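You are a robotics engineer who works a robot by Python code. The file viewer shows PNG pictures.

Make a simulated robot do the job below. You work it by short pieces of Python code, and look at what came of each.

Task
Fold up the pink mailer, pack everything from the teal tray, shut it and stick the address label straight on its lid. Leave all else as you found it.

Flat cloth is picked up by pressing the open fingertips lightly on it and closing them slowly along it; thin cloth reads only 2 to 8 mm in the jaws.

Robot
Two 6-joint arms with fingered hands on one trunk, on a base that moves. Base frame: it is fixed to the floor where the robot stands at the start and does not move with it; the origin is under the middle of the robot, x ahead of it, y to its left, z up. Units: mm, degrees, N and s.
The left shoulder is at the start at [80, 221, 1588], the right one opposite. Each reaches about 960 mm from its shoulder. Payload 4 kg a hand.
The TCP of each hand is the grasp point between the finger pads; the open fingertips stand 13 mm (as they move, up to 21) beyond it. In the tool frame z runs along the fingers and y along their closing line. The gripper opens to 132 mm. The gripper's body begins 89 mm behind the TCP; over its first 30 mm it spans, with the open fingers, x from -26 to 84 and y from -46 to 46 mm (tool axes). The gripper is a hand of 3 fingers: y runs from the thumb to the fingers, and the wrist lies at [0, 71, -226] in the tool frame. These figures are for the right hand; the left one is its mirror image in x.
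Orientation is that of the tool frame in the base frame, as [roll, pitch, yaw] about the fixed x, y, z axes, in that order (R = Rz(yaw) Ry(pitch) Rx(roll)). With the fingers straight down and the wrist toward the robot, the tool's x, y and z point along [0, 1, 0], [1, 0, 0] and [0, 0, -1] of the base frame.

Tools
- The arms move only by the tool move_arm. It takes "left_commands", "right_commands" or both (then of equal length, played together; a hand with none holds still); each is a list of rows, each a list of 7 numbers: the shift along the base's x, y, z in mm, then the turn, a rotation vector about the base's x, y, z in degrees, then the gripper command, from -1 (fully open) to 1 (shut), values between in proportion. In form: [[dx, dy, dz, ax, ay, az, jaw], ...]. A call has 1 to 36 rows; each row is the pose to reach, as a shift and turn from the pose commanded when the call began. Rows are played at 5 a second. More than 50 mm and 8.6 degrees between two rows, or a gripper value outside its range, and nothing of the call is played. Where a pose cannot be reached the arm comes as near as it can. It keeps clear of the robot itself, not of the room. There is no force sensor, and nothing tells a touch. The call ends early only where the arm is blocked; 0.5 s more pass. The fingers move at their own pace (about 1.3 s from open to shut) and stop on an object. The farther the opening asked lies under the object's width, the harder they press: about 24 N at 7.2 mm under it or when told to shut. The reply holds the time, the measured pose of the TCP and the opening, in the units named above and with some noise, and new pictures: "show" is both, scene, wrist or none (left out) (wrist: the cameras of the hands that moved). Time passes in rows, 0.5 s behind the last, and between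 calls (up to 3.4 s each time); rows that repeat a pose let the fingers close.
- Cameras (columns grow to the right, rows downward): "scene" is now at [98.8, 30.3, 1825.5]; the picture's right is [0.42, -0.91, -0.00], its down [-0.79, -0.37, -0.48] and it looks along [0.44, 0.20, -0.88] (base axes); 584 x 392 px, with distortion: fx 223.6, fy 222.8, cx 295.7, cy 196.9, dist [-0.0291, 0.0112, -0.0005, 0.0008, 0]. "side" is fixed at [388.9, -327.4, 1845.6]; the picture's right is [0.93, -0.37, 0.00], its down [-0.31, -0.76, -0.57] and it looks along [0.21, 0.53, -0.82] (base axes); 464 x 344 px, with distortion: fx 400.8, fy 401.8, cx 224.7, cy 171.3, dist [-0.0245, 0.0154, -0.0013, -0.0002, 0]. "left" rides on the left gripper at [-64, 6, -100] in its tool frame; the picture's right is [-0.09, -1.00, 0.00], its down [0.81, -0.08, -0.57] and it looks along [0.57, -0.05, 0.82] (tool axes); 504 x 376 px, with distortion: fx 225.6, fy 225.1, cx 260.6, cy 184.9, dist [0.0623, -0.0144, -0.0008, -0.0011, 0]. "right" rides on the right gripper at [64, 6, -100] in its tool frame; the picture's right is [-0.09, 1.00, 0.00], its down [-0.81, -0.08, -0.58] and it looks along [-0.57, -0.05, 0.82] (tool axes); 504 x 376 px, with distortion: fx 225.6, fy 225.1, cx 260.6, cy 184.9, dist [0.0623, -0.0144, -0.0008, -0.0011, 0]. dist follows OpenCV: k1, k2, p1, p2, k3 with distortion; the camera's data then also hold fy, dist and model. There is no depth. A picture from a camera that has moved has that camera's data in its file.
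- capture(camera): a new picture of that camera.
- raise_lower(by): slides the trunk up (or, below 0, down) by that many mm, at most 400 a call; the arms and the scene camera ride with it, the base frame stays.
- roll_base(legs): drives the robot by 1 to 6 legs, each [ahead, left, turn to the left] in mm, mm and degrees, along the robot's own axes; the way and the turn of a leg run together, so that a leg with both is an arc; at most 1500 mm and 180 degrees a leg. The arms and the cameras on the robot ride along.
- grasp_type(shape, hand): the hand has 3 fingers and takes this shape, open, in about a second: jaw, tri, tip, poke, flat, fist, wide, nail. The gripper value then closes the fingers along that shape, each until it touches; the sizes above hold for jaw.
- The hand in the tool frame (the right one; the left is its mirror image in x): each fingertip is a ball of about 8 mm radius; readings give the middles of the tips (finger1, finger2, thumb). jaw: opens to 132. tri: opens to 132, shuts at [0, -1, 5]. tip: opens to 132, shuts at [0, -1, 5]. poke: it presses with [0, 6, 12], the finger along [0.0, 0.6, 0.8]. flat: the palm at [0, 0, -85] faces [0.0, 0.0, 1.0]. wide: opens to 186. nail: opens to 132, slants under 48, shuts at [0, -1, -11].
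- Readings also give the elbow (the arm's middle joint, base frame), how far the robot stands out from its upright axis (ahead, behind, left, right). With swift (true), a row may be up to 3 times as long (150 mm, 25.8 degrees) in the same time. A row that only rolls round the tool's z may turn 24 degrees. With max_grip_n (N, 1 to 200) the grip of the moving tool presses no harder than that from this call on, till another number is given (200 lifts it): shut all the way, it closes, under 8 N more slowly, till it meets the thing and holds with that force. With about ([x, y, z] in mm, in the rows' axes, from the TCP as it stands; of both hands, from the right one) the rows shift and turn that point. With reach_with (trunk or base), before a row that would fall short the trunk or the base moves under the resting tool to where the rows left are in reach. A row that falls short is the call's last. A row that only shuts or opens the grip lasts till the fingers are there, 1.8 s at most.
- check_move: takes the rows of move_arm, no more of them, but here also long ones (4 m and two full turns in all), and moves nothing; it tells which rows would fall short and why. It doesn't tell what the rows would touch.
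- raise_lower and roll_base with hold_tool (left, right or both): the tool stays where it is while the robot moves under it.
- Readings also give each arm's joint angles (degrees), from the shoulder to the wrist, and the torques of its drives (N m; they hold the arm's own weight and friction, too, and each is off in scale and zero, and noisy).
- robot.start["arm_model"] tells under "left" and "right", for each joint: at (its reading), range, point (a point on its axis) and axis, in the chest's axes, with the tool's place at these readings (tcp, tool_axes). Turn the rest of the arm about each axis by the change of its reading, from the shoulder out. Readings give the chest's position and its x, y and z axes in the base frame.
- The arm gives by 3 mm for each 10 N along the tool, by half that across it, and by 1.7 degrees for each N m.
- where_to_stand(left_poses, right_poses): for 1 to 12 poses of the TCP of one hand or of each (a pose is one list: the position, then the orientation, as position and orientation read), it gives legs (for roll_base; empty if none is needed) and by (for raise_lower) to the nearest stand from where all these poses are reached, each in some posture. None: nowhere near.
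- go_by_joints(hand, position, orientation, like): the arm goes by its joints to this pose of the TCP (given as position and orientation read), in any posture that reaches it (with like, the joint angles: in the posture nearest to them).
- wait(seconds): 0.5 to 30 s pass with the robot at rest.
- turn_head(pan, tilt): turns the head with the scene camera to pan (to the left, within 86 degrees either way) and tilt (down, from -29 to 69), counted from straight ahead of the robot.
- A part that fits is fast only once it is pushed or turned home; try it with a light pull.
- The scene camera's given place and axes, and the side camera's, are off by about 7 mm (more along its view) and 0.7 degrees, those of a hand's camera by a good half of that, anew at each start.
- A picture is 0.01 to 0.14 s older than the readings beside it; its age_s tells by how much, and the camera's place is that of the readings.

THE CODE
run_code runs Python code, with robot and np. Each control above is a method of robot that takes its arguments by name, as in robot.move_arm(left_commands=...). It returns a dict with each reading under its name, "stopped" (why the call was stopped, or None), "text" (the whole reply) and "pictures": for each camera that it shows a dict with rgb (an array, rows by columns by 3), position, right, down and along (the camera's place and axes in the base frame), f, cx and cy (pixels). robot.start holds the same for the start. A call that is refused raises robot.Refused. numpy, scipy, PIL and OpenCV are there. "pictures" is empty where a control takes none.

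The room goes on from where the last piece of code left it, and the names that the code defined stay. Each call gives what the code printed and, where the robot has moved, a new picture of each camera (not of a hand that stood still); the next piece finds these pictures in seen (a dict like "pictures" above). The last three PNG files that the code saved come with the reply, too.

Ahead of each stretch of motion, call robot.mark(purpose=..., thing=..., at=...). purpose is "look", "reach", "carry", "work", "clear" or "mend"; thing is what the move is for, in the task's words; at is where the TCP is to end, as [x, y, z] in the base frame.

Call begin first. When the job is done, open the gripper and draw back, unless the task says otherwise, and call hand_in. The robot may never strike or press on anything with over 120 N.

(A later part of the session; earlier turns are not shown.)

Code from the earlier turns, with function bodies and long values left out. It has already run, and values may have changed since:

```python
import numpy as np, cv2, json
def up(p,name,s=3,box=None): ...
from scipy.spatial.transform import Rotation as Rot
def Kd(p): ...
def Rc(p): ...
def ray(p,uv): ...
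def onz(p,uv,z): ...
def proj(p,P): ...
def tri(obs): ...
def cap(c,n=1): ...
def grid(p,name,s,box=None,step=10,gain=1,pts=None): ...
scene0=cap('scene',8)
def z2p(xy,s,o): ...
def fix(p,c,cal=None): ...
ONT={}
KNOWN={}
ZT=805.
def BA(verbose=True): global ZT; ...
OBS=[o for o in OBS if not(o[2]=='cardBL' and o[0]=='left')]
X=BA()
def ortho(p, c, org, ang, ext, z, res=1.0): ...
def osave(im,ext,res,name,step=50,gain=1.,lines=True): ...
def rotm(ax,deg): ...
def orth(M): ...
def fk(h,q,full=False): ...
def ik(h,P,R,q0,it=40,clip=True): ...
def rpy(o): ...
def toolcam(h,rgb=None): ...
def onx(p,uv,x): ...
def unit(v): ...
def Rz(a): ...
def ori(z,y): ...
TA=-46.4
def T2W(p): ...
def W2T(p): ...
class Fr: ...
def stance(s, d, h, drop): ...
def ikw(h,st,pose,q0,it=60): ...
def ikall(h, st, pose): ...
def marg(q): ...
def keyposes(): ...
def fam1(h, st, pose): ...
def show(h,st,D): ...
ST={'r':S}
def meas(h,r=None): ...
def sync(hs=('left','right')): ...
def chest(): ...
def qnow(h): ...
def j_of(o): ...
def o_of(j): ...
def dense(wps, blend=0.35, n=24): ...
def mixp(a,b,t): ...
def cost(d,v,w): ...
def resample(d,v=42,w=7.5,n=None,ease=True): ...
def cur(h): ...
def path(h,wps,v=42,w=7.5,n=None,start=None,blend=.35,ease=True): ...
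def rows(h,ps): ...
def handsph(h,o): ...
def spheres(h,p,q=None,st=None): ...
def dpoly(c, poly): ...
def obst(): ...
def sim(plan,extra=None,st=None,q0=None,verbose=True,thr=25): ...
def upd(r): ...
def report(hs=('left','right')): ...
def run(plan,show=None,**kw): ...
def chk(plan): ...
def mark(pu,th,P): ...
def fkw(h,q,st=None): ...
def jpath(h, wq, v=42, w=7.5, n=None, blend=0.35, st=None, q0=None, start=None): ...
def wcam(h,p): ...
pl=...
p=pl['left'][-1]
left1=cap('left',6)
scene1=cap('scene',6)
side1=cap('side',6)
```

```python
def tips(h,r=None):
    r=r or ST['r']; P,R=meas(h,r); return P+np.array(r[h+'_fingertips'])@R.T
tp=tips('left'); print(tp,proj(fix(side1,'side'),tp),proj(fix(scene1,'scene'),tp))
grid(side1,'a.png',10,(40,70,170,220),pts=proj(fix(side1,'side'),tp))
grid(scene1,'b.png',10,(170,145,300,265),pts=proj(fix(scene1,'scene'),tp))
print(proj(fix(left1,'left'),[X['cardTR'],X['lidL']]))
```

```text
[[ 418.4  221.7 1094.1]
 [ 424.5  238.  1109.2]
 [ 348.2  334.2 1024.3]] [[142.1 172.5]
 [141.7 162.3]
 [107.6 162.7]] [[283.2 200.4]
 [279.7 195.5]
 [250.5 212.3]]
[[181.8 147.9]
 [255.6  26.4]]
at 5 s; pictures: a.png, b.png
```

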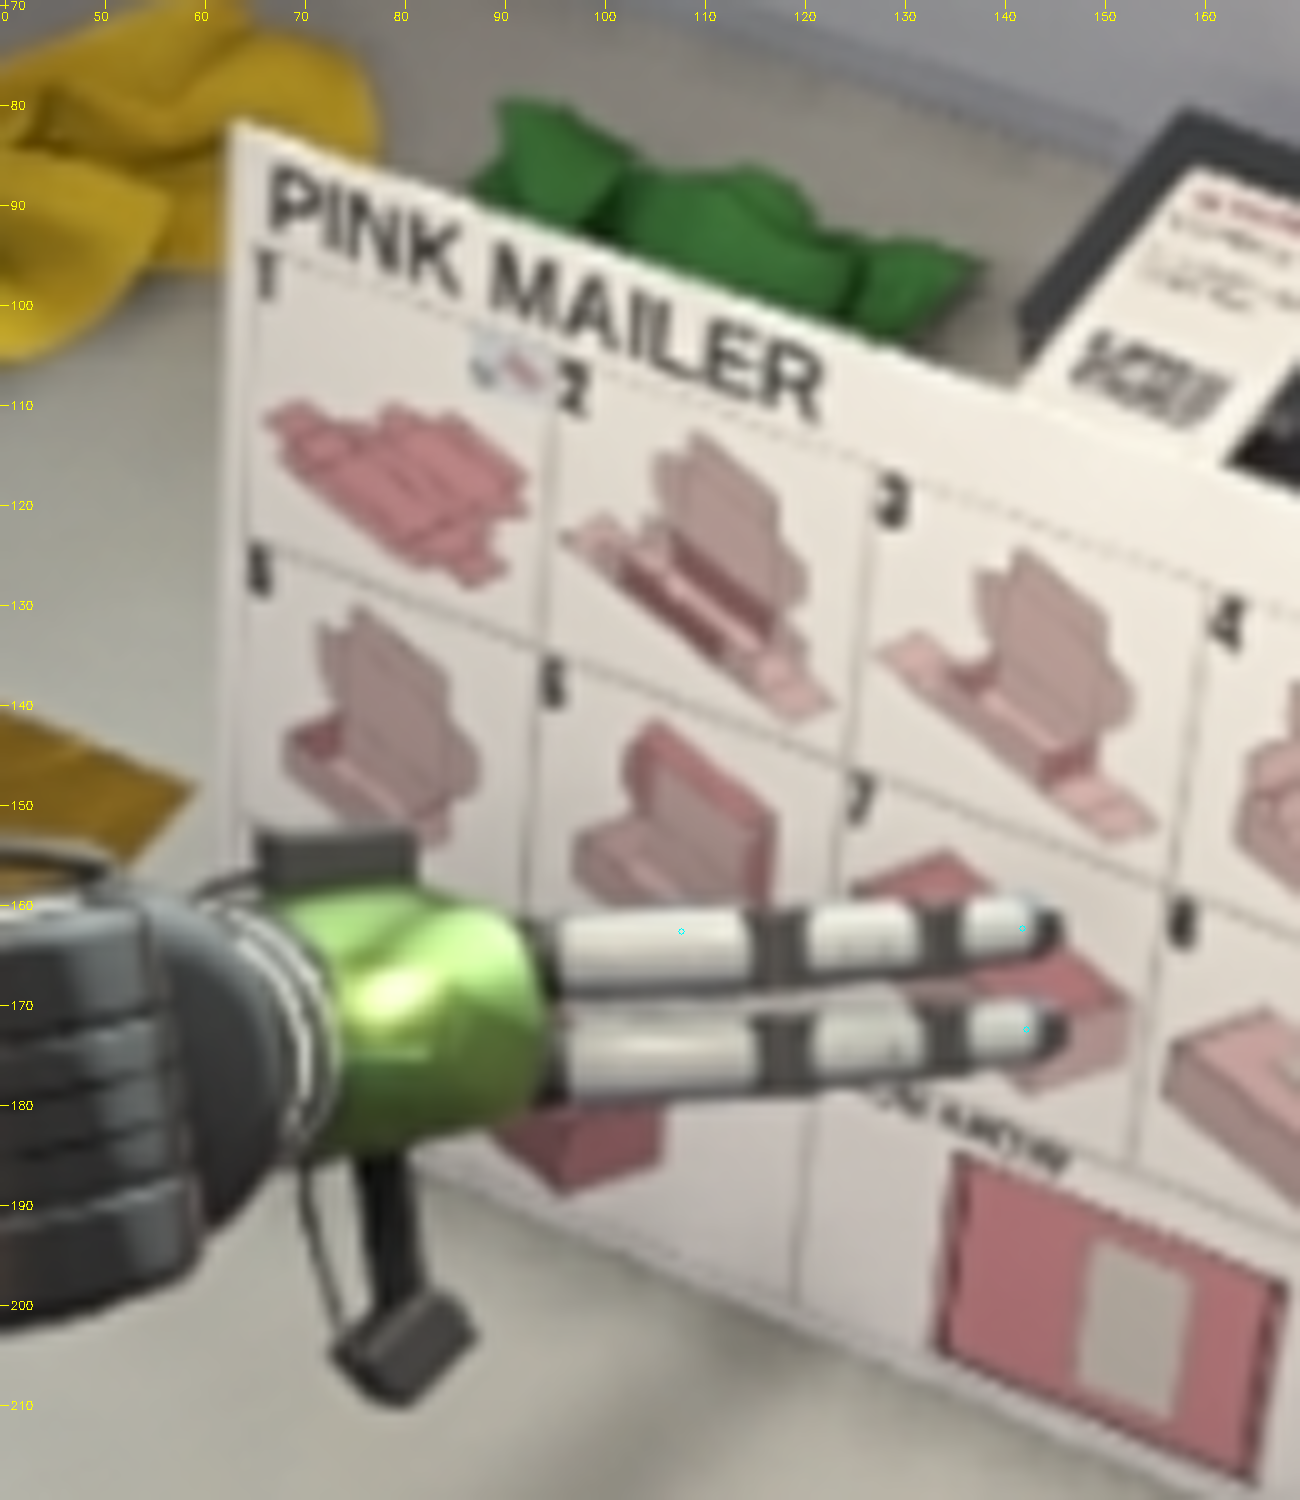

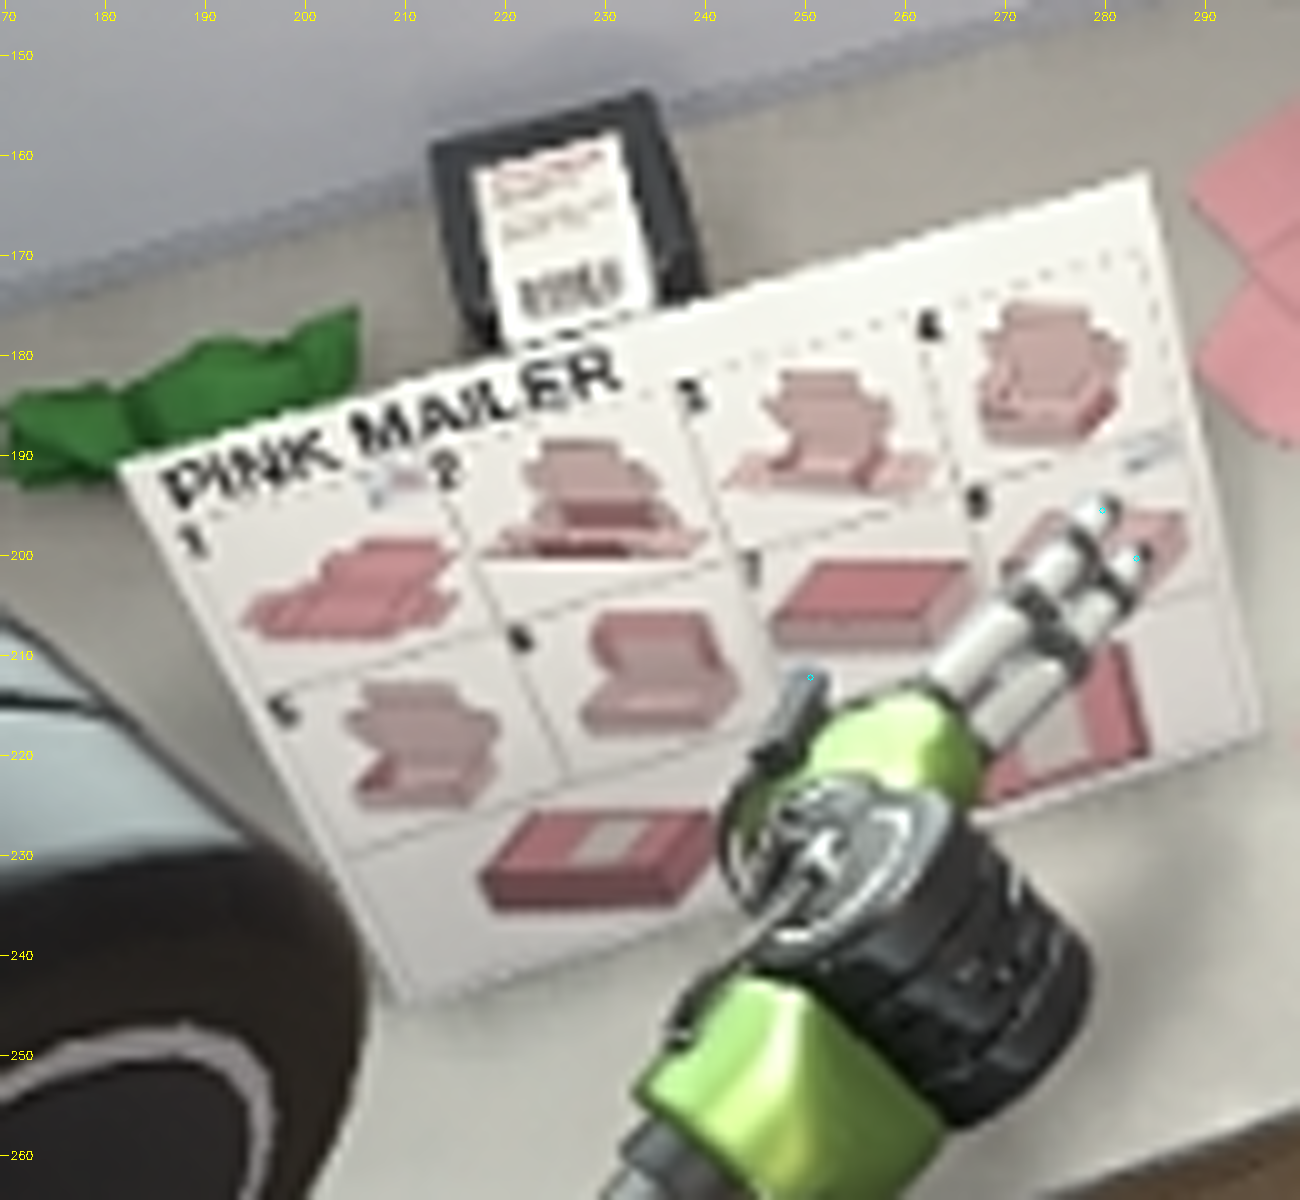

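```python
for i,(nm,d) in enumerate({'l1f1':{'side':(142.7,172.6),'scene':(283.0,200.4)},'l1f2':{'side':(142.3,162.3),'scene':(279.6,195.6)},'l1t':{'scene':(250.3,212.6)}}.items()):
    KNOWN[nm]=(tp[i],1.2)
    for c,uv in d.items(): OBS.append((c,{'side':side1,'scene':scene1}[c],nm,np.array(uv),.5))
OBS+=[('left',left1,'cardTR',np.array([179,147.7]),.8),('left',left1,'cardTL',np.array([487,372]),1.),('side',side1,'cardTL',np.array([63,81.3]),.6),('scene',scene1,'cardTL',np.array([181.3,190.8]),.6)]
OBS+=[('side',side1,'labBL',np.array([159.2,86.2]),.6),('scene',scene1,'labBL',np.array([216.8,161.3]),.6),('side',side1,'prBL',np.array([158,80.3]),.6),('scene',scene1,'prBL',np.array([212.3,159]),.6)]
X=BA()
for k in('BL','BR','FL','FR','cardTR','cardTL','cardBL','cardBR','labBR','labBL','prBR','prBL','tabBR'): print(k,X[k],W2T(X[k]))
ctr=(X['BL']+X['BR']+X['FL']+X['FR'])/4; ang=np.degrees(np.arctan2(*((X['BR']+X['FR']-X['BL']-X['FL'])[1::-1])))
B0=Fr([ctr[0],ctr[1],ZT],ang); B1=Fr(T2W([-118,70,ZT]),TA+6)
L={'press0':B0.pose([-25,20,15],[0,.1,-1],[-1,0,0]),'press1':B1.pose([-25,20,15],[0,.1,-1],[-1,0,0]),'peg0':B1.pose([-235,-62,-15],[0,.87,-.5],[-1,0,0]),'strad':B1.pose([-116,0,40],[0,.35,-1],[-1,0,0]),'earB':B1.pose([-150,0,45],[.7,0,-.7],[0,-1,0])}
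R={'fw0':B1.pose([70,-130,-15],[-.3,.9,-.3],[0,0,1]),'fw1':B1.pose([70,-55,55],[-.3,.85,-.45],[0,0,1]),'earB':B1.pose([150,0,45],[-.7,0,-.7],[0,-1,0]),'strad':B1.pose([116,0,40],[0,.35,-1],[1,0,0]),
 'bk0':B1.pose([130,130,15],[-1,.2,0],[0,0,1]),'bk45':B1.pose([115,100,55],[-1,0,-.15],[0,-.6,.8]),'bk120':B1.pose([115,30,55],[-.92,0,-.38],[0,-.9,.4])}
for stp in[(-60,-420,6,120),(0,-400,15,150),(60,-380,25,200),(0,-400,15,230)]:
    print(stp); show('left',stance(*stp),L); show('right',stance(*stp),R)
```

```text
ZT 817.7 +- 2.8
scene [ 1.51  1.86 -7.14 -0.87  0.49  0.46]
side [2.15 0.14 8.89 0.26 0.39 0.25]
left [ 1.1   1.   -2.85 -0.11  0.12 -0.13]
right [ 0.  0.  0.  0. -0.  0.]
[]
BL [626.4 122.3 820.2] [-342.1  228.4  820.2]
BR [843.5  18.3 820.2] [-117.2  313.9  820.2]
FL [559.8 -18.2 820.2] [-286.4   83.3  820.2]
FR [ 778.4 -121.   820.2] [-61.2 170.6 820.2]
cardTR [ 587.5  298.7 1084.1] [-496.7  321.8 1084.1]
cardTL [ 299.6  602.5 1083.9] [-915.4  322.9 1083.9]
cardBL [188.2 496.9 818.6] [-915.7  169.3  818.6]
cardBR [480.2 197.2 818.6] [-497.3  174.2  818.6]
labBR [623.5 634.  892.2] [-714.7  579.2  892.2]
labBL [573.1 691.6 891.9] [-791.2  582.4  891.9]
prBR [654.2 634.4 891.7] [-693.9  601.7  891.7]
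prBL [578.4 725.2 887.8] [-811.9  609.4  887.8]
tabBR [1154.5  158.   817.7] [ -3.9 635.4 817.7]
(-60, -420, 6, 120)
   left press0 [-6, 26, 55, 39, -66, 97] 
   left press1 [-16, 8, 81, 38, -75, 98] 
   left peg0 [30, -22, 85, 76, -66, 0] 
   left strad [-5, -6, 99, 40, -75, 83] 
   left earB [15, -2, 87, 54, -59, 163] 
   right fw0 [-43, -29, 94, -22, -36, 39] 
   right fw1 [-27, -23, 108, -3, -61, 8] 
   right earB [13, -3, 88, 54, -57, 165] 
   right strad [-7, -6, 99, 39, -73, 85] 
   right bk0 None 
   right bk45 [12, 25, 39, 58, -61, -151] 
   right bk120 [13, 4, 73, 61, -57, -173]   <<<
(0, -400, 15, 150)
   left press0 [-9, 28, 56, 39, -72, 95] 
   left press1 [-18, 9, 84, 39, -83, 95] 
   left peg0 [30, -18, 87, 71, -76, 4] 
   left strad [-5, -3, 100, 42, -84, 80] 
   left earB [13, 3, 87, 54, -66, 163] 
   right fw0 [-60, -30, 100, -31, -52, 66] 
   right fw1 [-35, -25, 114, -10, -68, 27] 
   right earB [16, -12, 102, 48, -55, 174]   <<<
   right strad [-8, -11, 109, 35, -71, 96] 
   right bk0 [19, 24, 36, 55, -70, -113] 
   right bk45 [16, 10, 67, 53, -65, -136] 
   right bk120 [16, -6, 89, 56, -55, -163] 
(60, -380, 25, 200)
   left press0 [-13, 33, 57, 39, -80, 94] 
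   left press1 [-20, 13, 88, 40, -93, 94] 
   left peg0 [25, -12, 92, 68, -85, 12] 
   left strad [-7, 3, 102, 43, -95, 79] 
   left earB [9, 10, 86, 54, -75, 165] 
   right fw0 [-68, -29, 108, -32, -70, 78] 
   right fw1 [-41, -26, 123, -15, -79, 41] 
   right earB [18, -20, 116, 41, -54, -173]   <<<
   right strad [-8, -15, 121, 29, -72, 110] 
   right bk0 [24, 7, 69, 51, -77, -96] 
   right bk45 [21, 0, 88, 49, -68, -123] 
   right bk120 [19, -14, 106, 49, -54, -150] 
(0, -400, 15, 230)
   left press0 [-9, 27, 72, 37, -83, 104] 
   left press1 [-18, 10, 97, 39, -93, 104] 
   left peg0 [30, -22, 105, 68, -81, 17] 
   left strad [-5, -1, 112, 41, -94, 89] 
   left earB [13, 3, 100, 50, -75, 174]   <<<
   right fw0 [-60, -34, 116, -28, -63, 59] 
   right fw1 [-35, -26, 128, -10, -81, 24] 
   right earB [16, -12, 115, 43, -64, -175]   <<<
   right strad [-8, -9, 121, 33, -82, 104] 
   right bk0 [18, 15, 64, 51, -82, -97] 
   right bk45 [16, 8, 84, 49, -74, -124] 
   right bk120 [15, -7, 104, 49, -63, -150]
at 5 s; pictures: none, as the robot has not moved
```

```python
def leg_to(s,d,h):
    x,y,th=ST['r']['robot x, y, heading']; G=T2W([s,d,0]); dth=(TA+90+h-th+180)%360-180
    v=(G-np.array([x,y,0]))@Rz(th+dth/2); k=1 if abs(dth)<1e-3 else np.radians(dth/2)/np.sin(np.radians(dth/2))
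    return [float(v[0]*k),float(v[1]*k),float(dth)]
def where():
    x,y,th=ST['r']['robot x, y, heading']; print('stand',W2T([x,y,0])[:2],'head %.1f'%(th-TA-90),'chest z',ST['r']['chest position'][2])
lg=leg_to(0,-400,12); print(lg)
mark('reach','pink mailer',T2W([-353,-85,916]))
r=upd(robot.roll_base(legs=[lg])); print(r['stopped']); where()
if not r['stopped']:
    r=upd(robot.raise_lower(by=-150)); print(r['stopped']); where()
sync(); report()
scene2=cap('scene',8); side2=cap('side',4); left2=cap('left',4); right2=cap('right',4)
grid(scene2,'a.png',2.5,step=20); grid(left2,'b.png',2,step=20); grid(right2,'c.png',2,step=20)
```

```text
[101.0348692812954, -711.0784239936096, 55.5]
None
stand [  -4.5 -403.5] head 11.3 chest z 1588.6
None
stand [  -4.4 -403.6] head 11.3 chest z 1437.2
left T [-354.9  -87.3  917.1] err [0. 0. 0.] rot 0.0 open 132.0 q [-13. -37. 126. -42. -78.  -5.]
right T [247.4 262.9 840.7] err [0. 0. 0.] rot 0.0 open 131.8 q [  15.   48.   23.  -10. -110.  -15.]
at 11 s; pictures: scene, right, left, side, a.png, b.png, c.png
```

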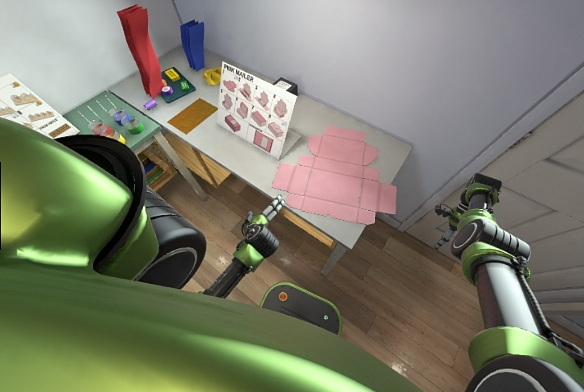

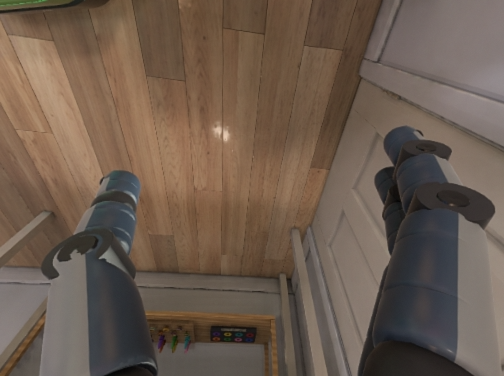

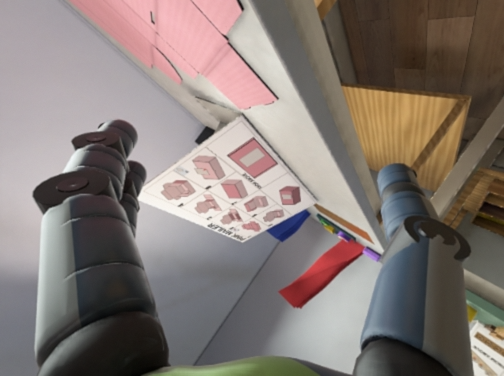

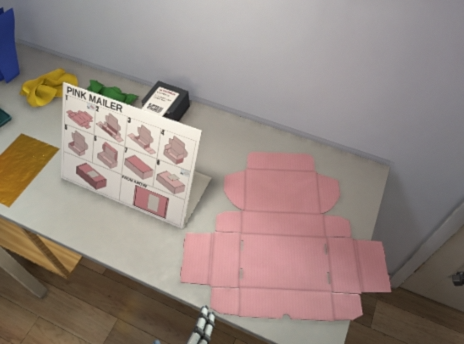

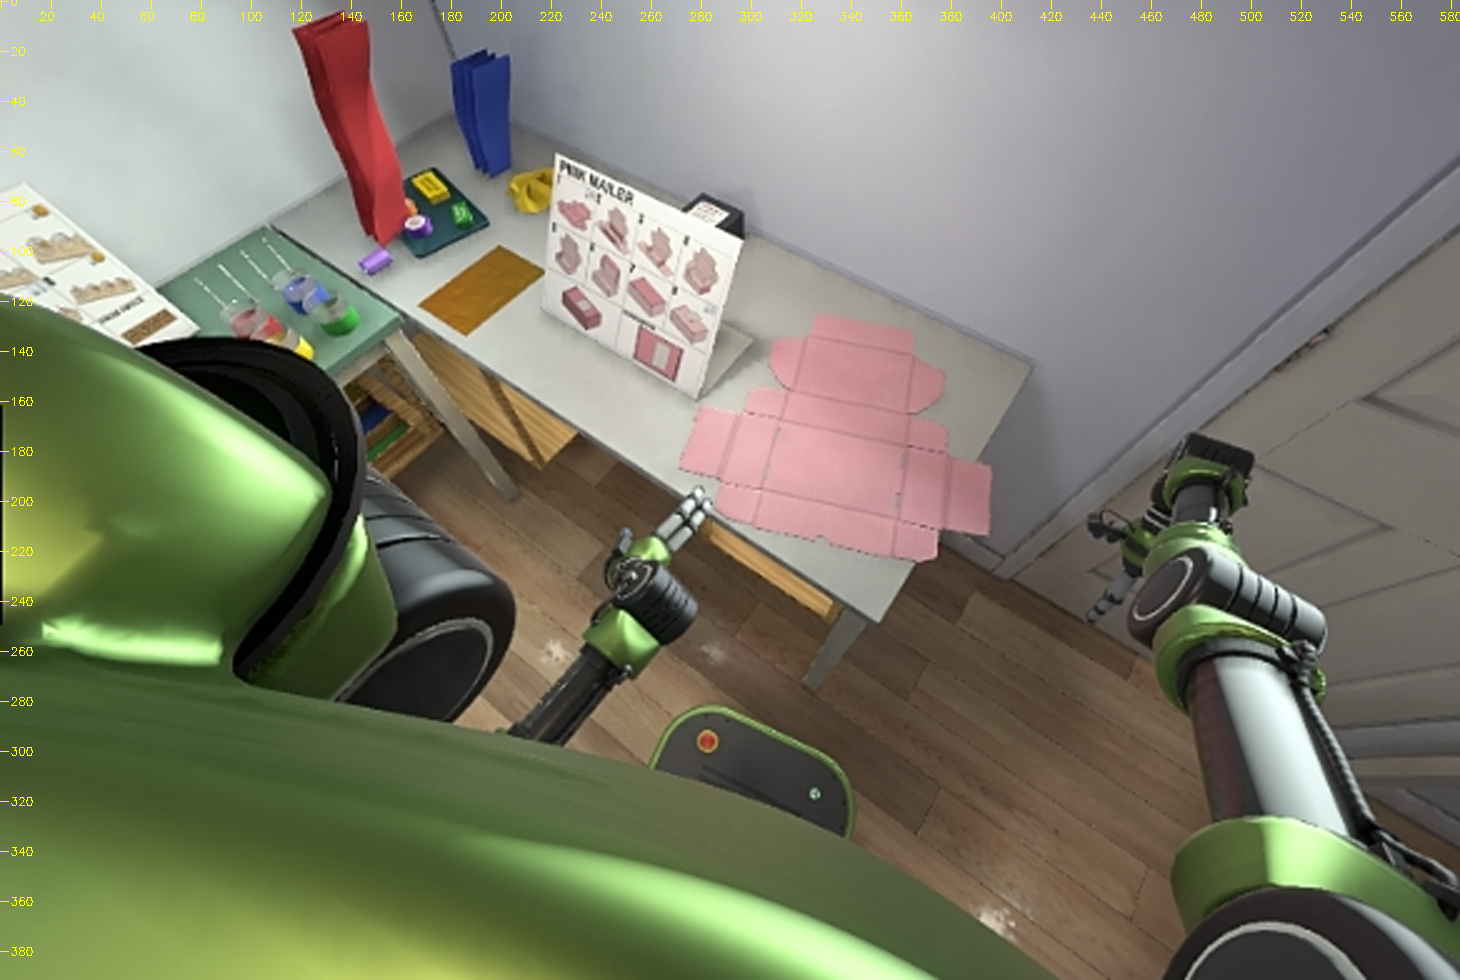

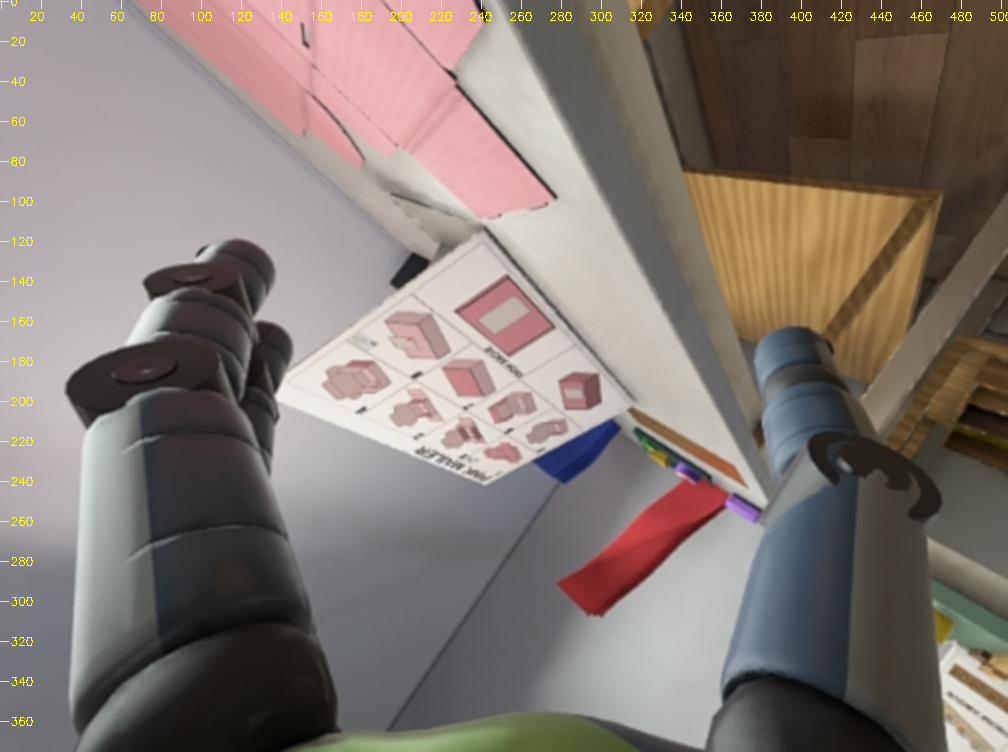

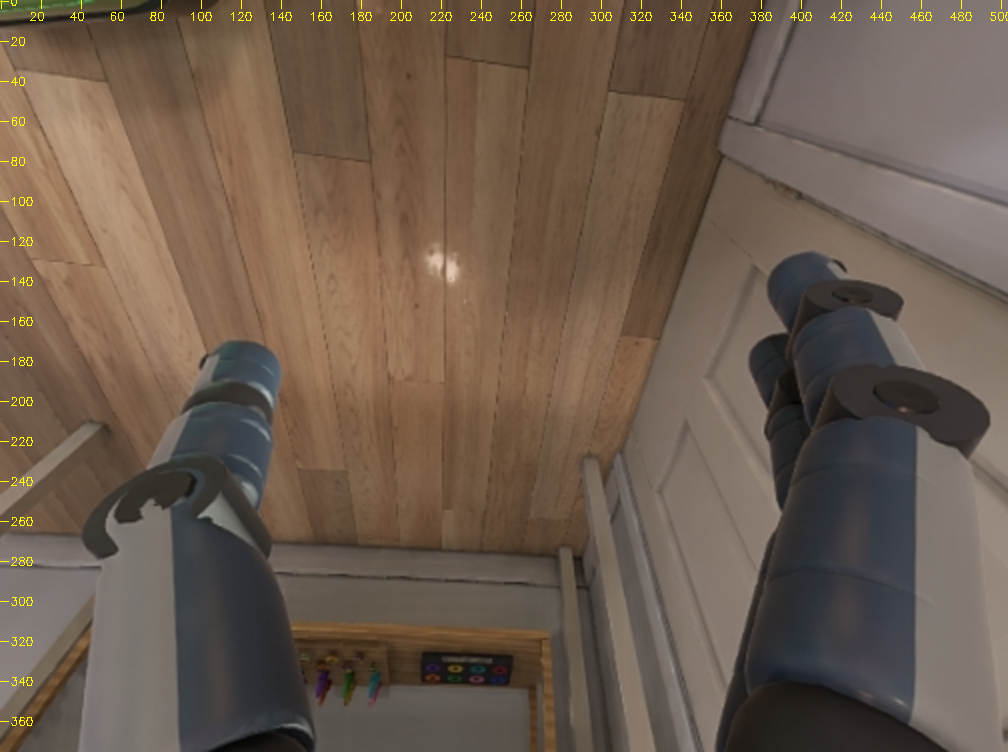

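```python
nm=['BL','BR','FL','FR','bwL','bwR','lidL','lidR','iLb','iLf','iRb','iRf','fwL','fwR','tabBR','cardBR','cardTR','cardTL','cardBL']
grid(scene2,'a.png',9,(262,115,420,260),pts=proj(fix(scene2,'scene'),[X[k] for k in nm]+[T2W([0,0,ZT])]))
grid(left2,'b.png',6,(120,0,340,250),pts=proj(fix(left2,'left'),[X[k] for k in nm]+[T2W([s,0,ZT]) for s in(-350,-400,-500,-700,-1000)]))
grid(scene2,'c.png',12,(110,40,230,140))
```

```text
at 11 s; pictures: a.png, b.png, c.png
```

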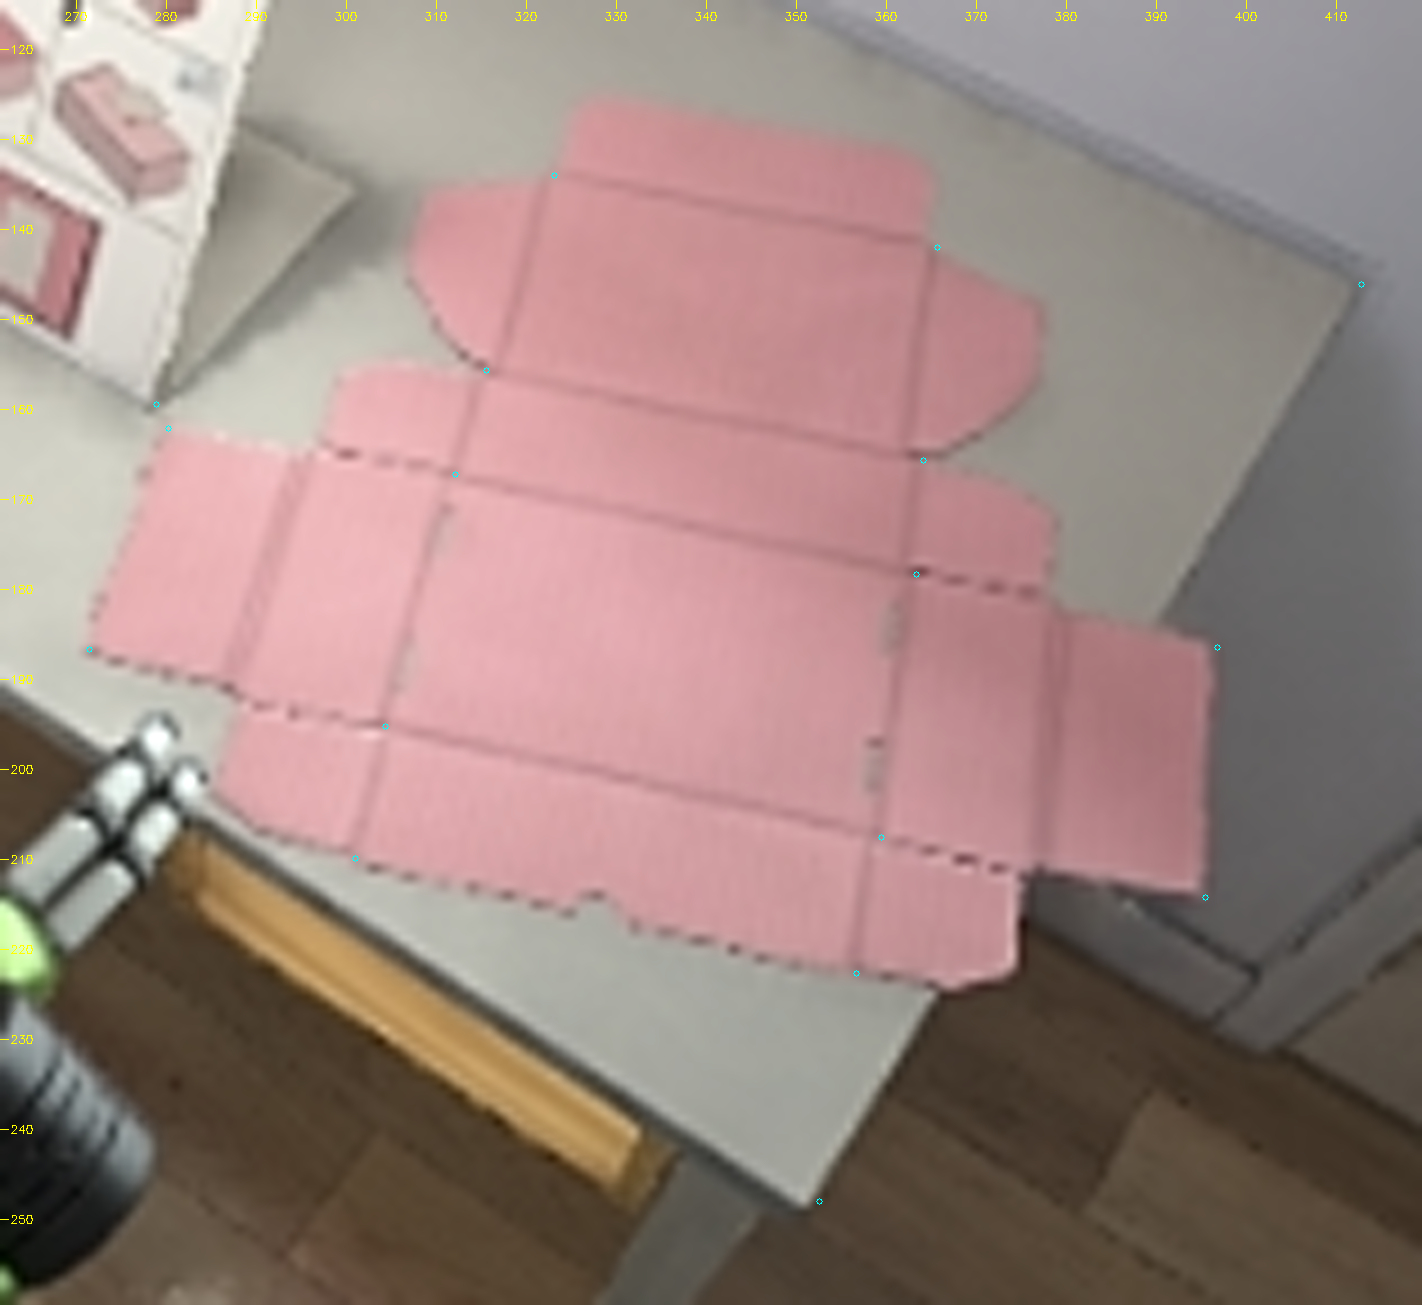

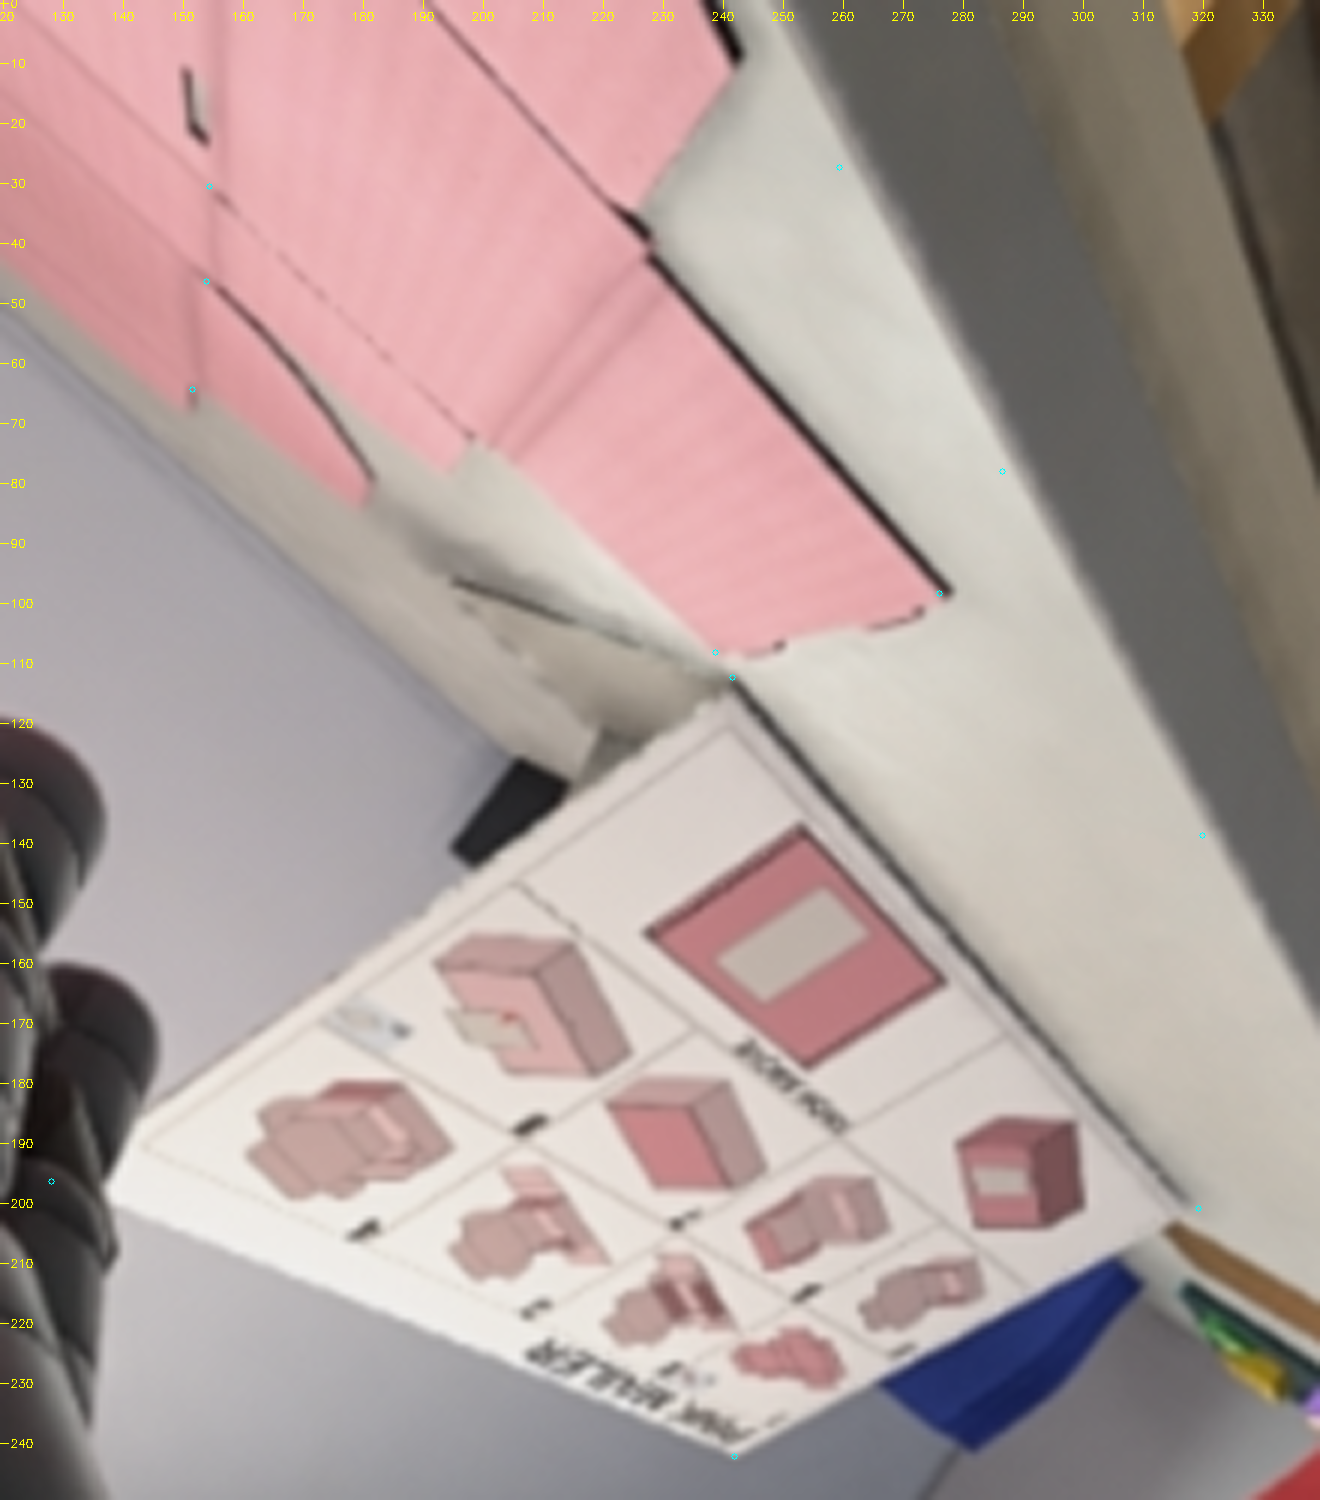

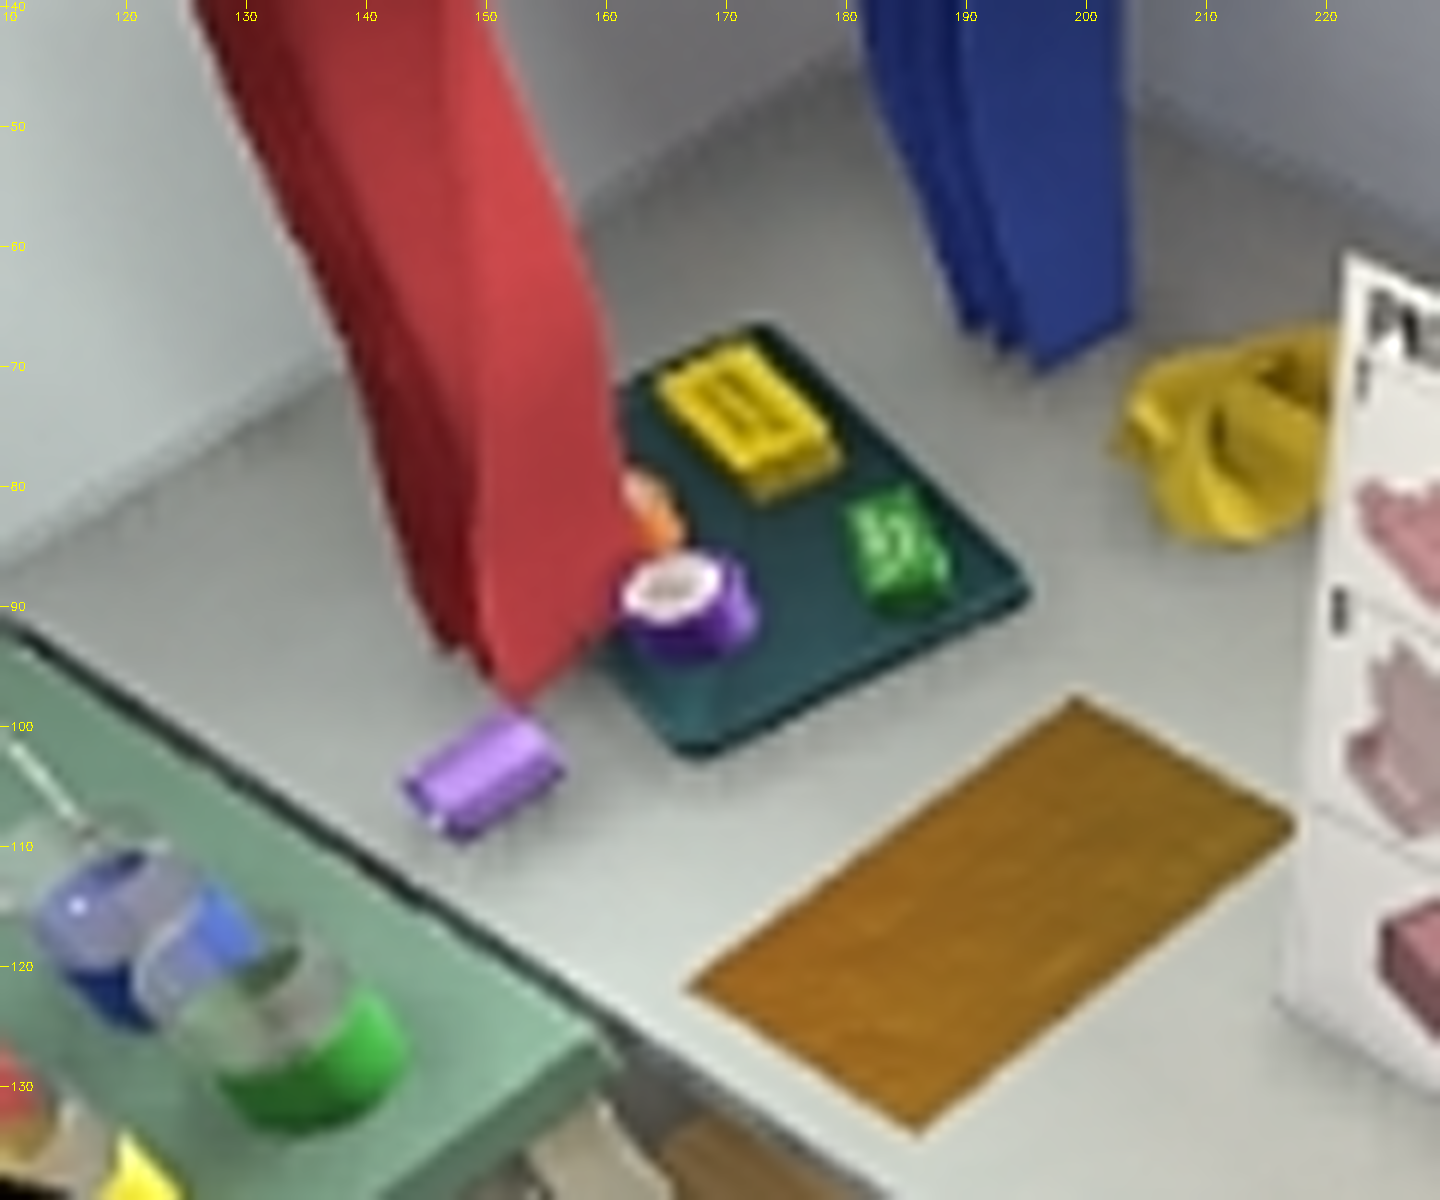

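```python
s2={'BL':(448,474),'BR':(908,571),'FL':(385,727),'FR':(875,835),'bwL':(482,371),'bwR':(918,458),'lidL':(548,174),'lidR':(932,245),'iLb':(165,428),'iLf':(86,652),'iRb':(1215,645),'iRf':(1203,894),'fwL':(357,861),'fwR':(852,974),'tabBR':(1356,284),'cardBR':(155,408),'tabFR':(812,1202)}
for k,v in s2.items(): OBS.append(('scene',scene2,k,z2p(v,9,(262,115)),.5))
OBS.append(('scene',scene0,'tabFR',z2p((1230,990),10,(280,120)),.6)); ONT['tabFR']=(0,.5)
for k,v in {'iLf':(946,597),'iLb':(722,660),'cardBR':(732,680),'cardBL':(1195,1208),'cardTL':(738,1455),'BL':(215,190),'bwL':(213,285)}.items(): OBS.append(('left',left2,k,z2p(v,6,(120,0)),1.))
for k in list(ONT):
    if ONT[k][0] in(2.5,3): ONT[k]=(2,.7)
X=BA()
for k in('BL','BR','FL','FR','tabBR','tabFR','cardBR','cardBL'): print(k,X[k],W2T(X[k]))
ctr=(X['BL']+X['BR']+X['FL']+X['FR'])/4; ang=np.degrees(np.arctan2(*((X['BR']+X['FR']-X['BL']-X['FL'])[1::-1])))
B0=Fr([ctr[0],ctr[1],ZT],ang); B1=Fr(T2W([-120,68,ZT]),TA+6)
print(W2T(onz(fix(left2,'left'),[z2p((788,5),6,(120,0)),z2p((1010,462),6,(120,0)),z2p((1318,1040),6,(120,0))],ZT)))
pL=B0.pose([-22,18,75],[0,0,-1],[-1,0,0])
pR=B1.pose([95,-235,-5],[-.25,.9,-.3],[1,0,0])
pl={'left':jpath('left',[(B0.pose([-110,-90,150],[.1,.6,-.8],[-1,.2,.2]),-1),(pL,-1)],v=46,w=8,n=20),
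    'right':jpath('right',[((T2W([270,-10,ZT+30]),Rz(TA)@ori([-.1,.4,-.9],[.7,.7,0])),0),(pR,1)],v=46,w=8,n=20)}
sim(pl,thr=70)
for h in pl: print(max(np.linalg.norm(a[0]-b[0]) for a,b in zip(pl[h],pl[h][1:])),max(np.degrees(Rot.from_matrix(a[1]@b[1].T).magnitude()) for a,b in zip(pl[h],pl[h][1:])))
```

```text
ZT 818.5 +- 1.6
scene [ 1.07  1.64 -7.58 -0.92  0.53  0.66]
side [2.21 0.51 9.26 0.24 0.37 0.4 ]
left [ 1.03  0.58 -3.29 -0.12  0.1  -0.09]
right [ 0. -0. -0. -0.  0. -0.]
[]
BL [624.9 121.3 820.4] [-342.6  226.6  820.4]
BR [841.1  17.3 820.5] [-118.1  311.5  820.5]
FL [558.6 -18.8 820.5] [-286.8   81.9  820.5]
FR [ 776.  -121.7  820.5] [-62.3 168.5 820.5]
tabBR [1151.4  155.3  818.5] [ -4.1 631.3 818.5]
tabFR [ 692.2 -283.7  818.4] [ -2.8  -3.9 818.4]
cardBR [479.6 195.8 819.3] [-496.6  172.8  819.3]
cardBL [188.6 497.4 819.4] [-915.8  170.   819.4]
[[-329.8   -8.1  818.5]
 [-396.2   -4.6  818.5]
 [-591.3   -1.5  818.5]]
jpath: fallback [  44.  -17.  113.   28. -118.   16.]
left 20 rows; ik err 0.0 margin [ 95.  31.  22. 123.  30.  68.] min|q6| 79 maxstep 12 end [ -5.  29.  66.  39. -85. 104.]
    table/flink 63@17, table/ftip 59@17, table/tlink 41@8, table/ttip 36@8, tablefront/tlink 41@8, tablefront/ttip 36@8
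right 20 rows; ik err 0.0 margin [ 46.  17.  13.  98.   0. 134.] min|q6| 95 maxstep 11 end [ 61. -49.  89.  66. -95. -38.]
    
    hand-hand (188, 14, 'arm', 'arm')
37.046895269060215 8.971466730363698
38.38418656076467 6.685000651773876
at 11 s; pictures: none, as the robot has not moved
```

```python
TO=np.array([692.2,-283.7,0]); TA=-46.5
B1=Fr(T2W([-118,70,ZT]),TA+6)
def mx(ps): return round(max(np.linalg.norm(a[0]-b[0]) for a,b in zip(ps,ps[1:]))),round(max(np.degrees(Rot.from_matrix(a[1]@b[1].T).magnitude()) for a,b in zip(ps,ps[1:])),1)
def both(f):
    a=f(None); n=max(len(v) for v in a.values()); return f(n)
zP=[-.62,.68,-.38]
st=chest()
show('right',st,{'a':B1.pose([135,-195,-10],zP,[1,1,0]),'b':B1.pose([75,-125,-25],zP,[1,1,0]),'c':B1.pose([75,-50,50],[-.55,.68,-.48],[1,1,0])})
pR=B1.pose([140,-195,-10],zP,[1,1,0])
pl=both(lambda n:{'left':jpath('left',[(B0.pose([-110,-90,150],[.1,.6,-.8],[-1,.2,.2]),-1),(pL,-1)],v=46,w=8,n=n),
    'right':jpath('right',[((T2W([230,20,ZT+10]),Rz(TA)@ori([-.2,.3,-.9],[.8,.6,0])),0),(pR,1)],v=46,w=8,n=n)})
sim(pl,thr=70); print([mx(v) for v in pl.values()]); chk(pl)
```

```text
right a [35, -34, 93, 62, -100, -23] 
   right b [0, -25, 86, 79, -72, -12] 
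   right c [-2, -22, 102, 68, -74, 14] 
jpath: fallback [  37.  -12.  104.   38. -117.   30.]
jpath: fallback [  37.  -12.  104.   38. -117.   30.]
left 23 rows; ik err 0.0 margin [ 95.  31.  22. 124.  30.  68.] min|q6| 79 maxstep 10 end [ -5.  29.  66.  39. -85. 104.]
    table/flink 63@20, table/ftip 58@20, table/tlink 39@9, table/ttip 34@9, tablefront/tlink 39@9, tablefront/ttip 34@9
right 23 rows; ik err 0.0 margin [ 69.  32.  12. 104.   1. 148.] min|q6| 102 maxstep 8 end [  38.  -34.   93.   60. -102.  -24.]
    
    hand-hand (253, 16, 'arm', 'arm')
[(32, np.float64(7.7)), (30, np.float64(5.3))]
right hand would fall short: row 19, 20, 21, 22, 23 (row 19: the arm would meet the robot's body; short by 26.0 mm and 6.0 degrees; the last pose is in reach with the trunk moved by 100.0 mm; with reach_with the robot looks for a place from which the rows are in reach)
left fingertips at the last pose, as now bent (base frame): [[627.0, 68.0, 887.0], [616.0, 46.0, 887.0], [756.0, -7.0, 888.0]]
right fingertips at the last pose, as now bent (base frame): [[713.0, -378.0, 820.0], [714.0, -387.0, 797.0], [565.0, -389.0, 806.0]]
at 11 s; pictures: scene, side
```

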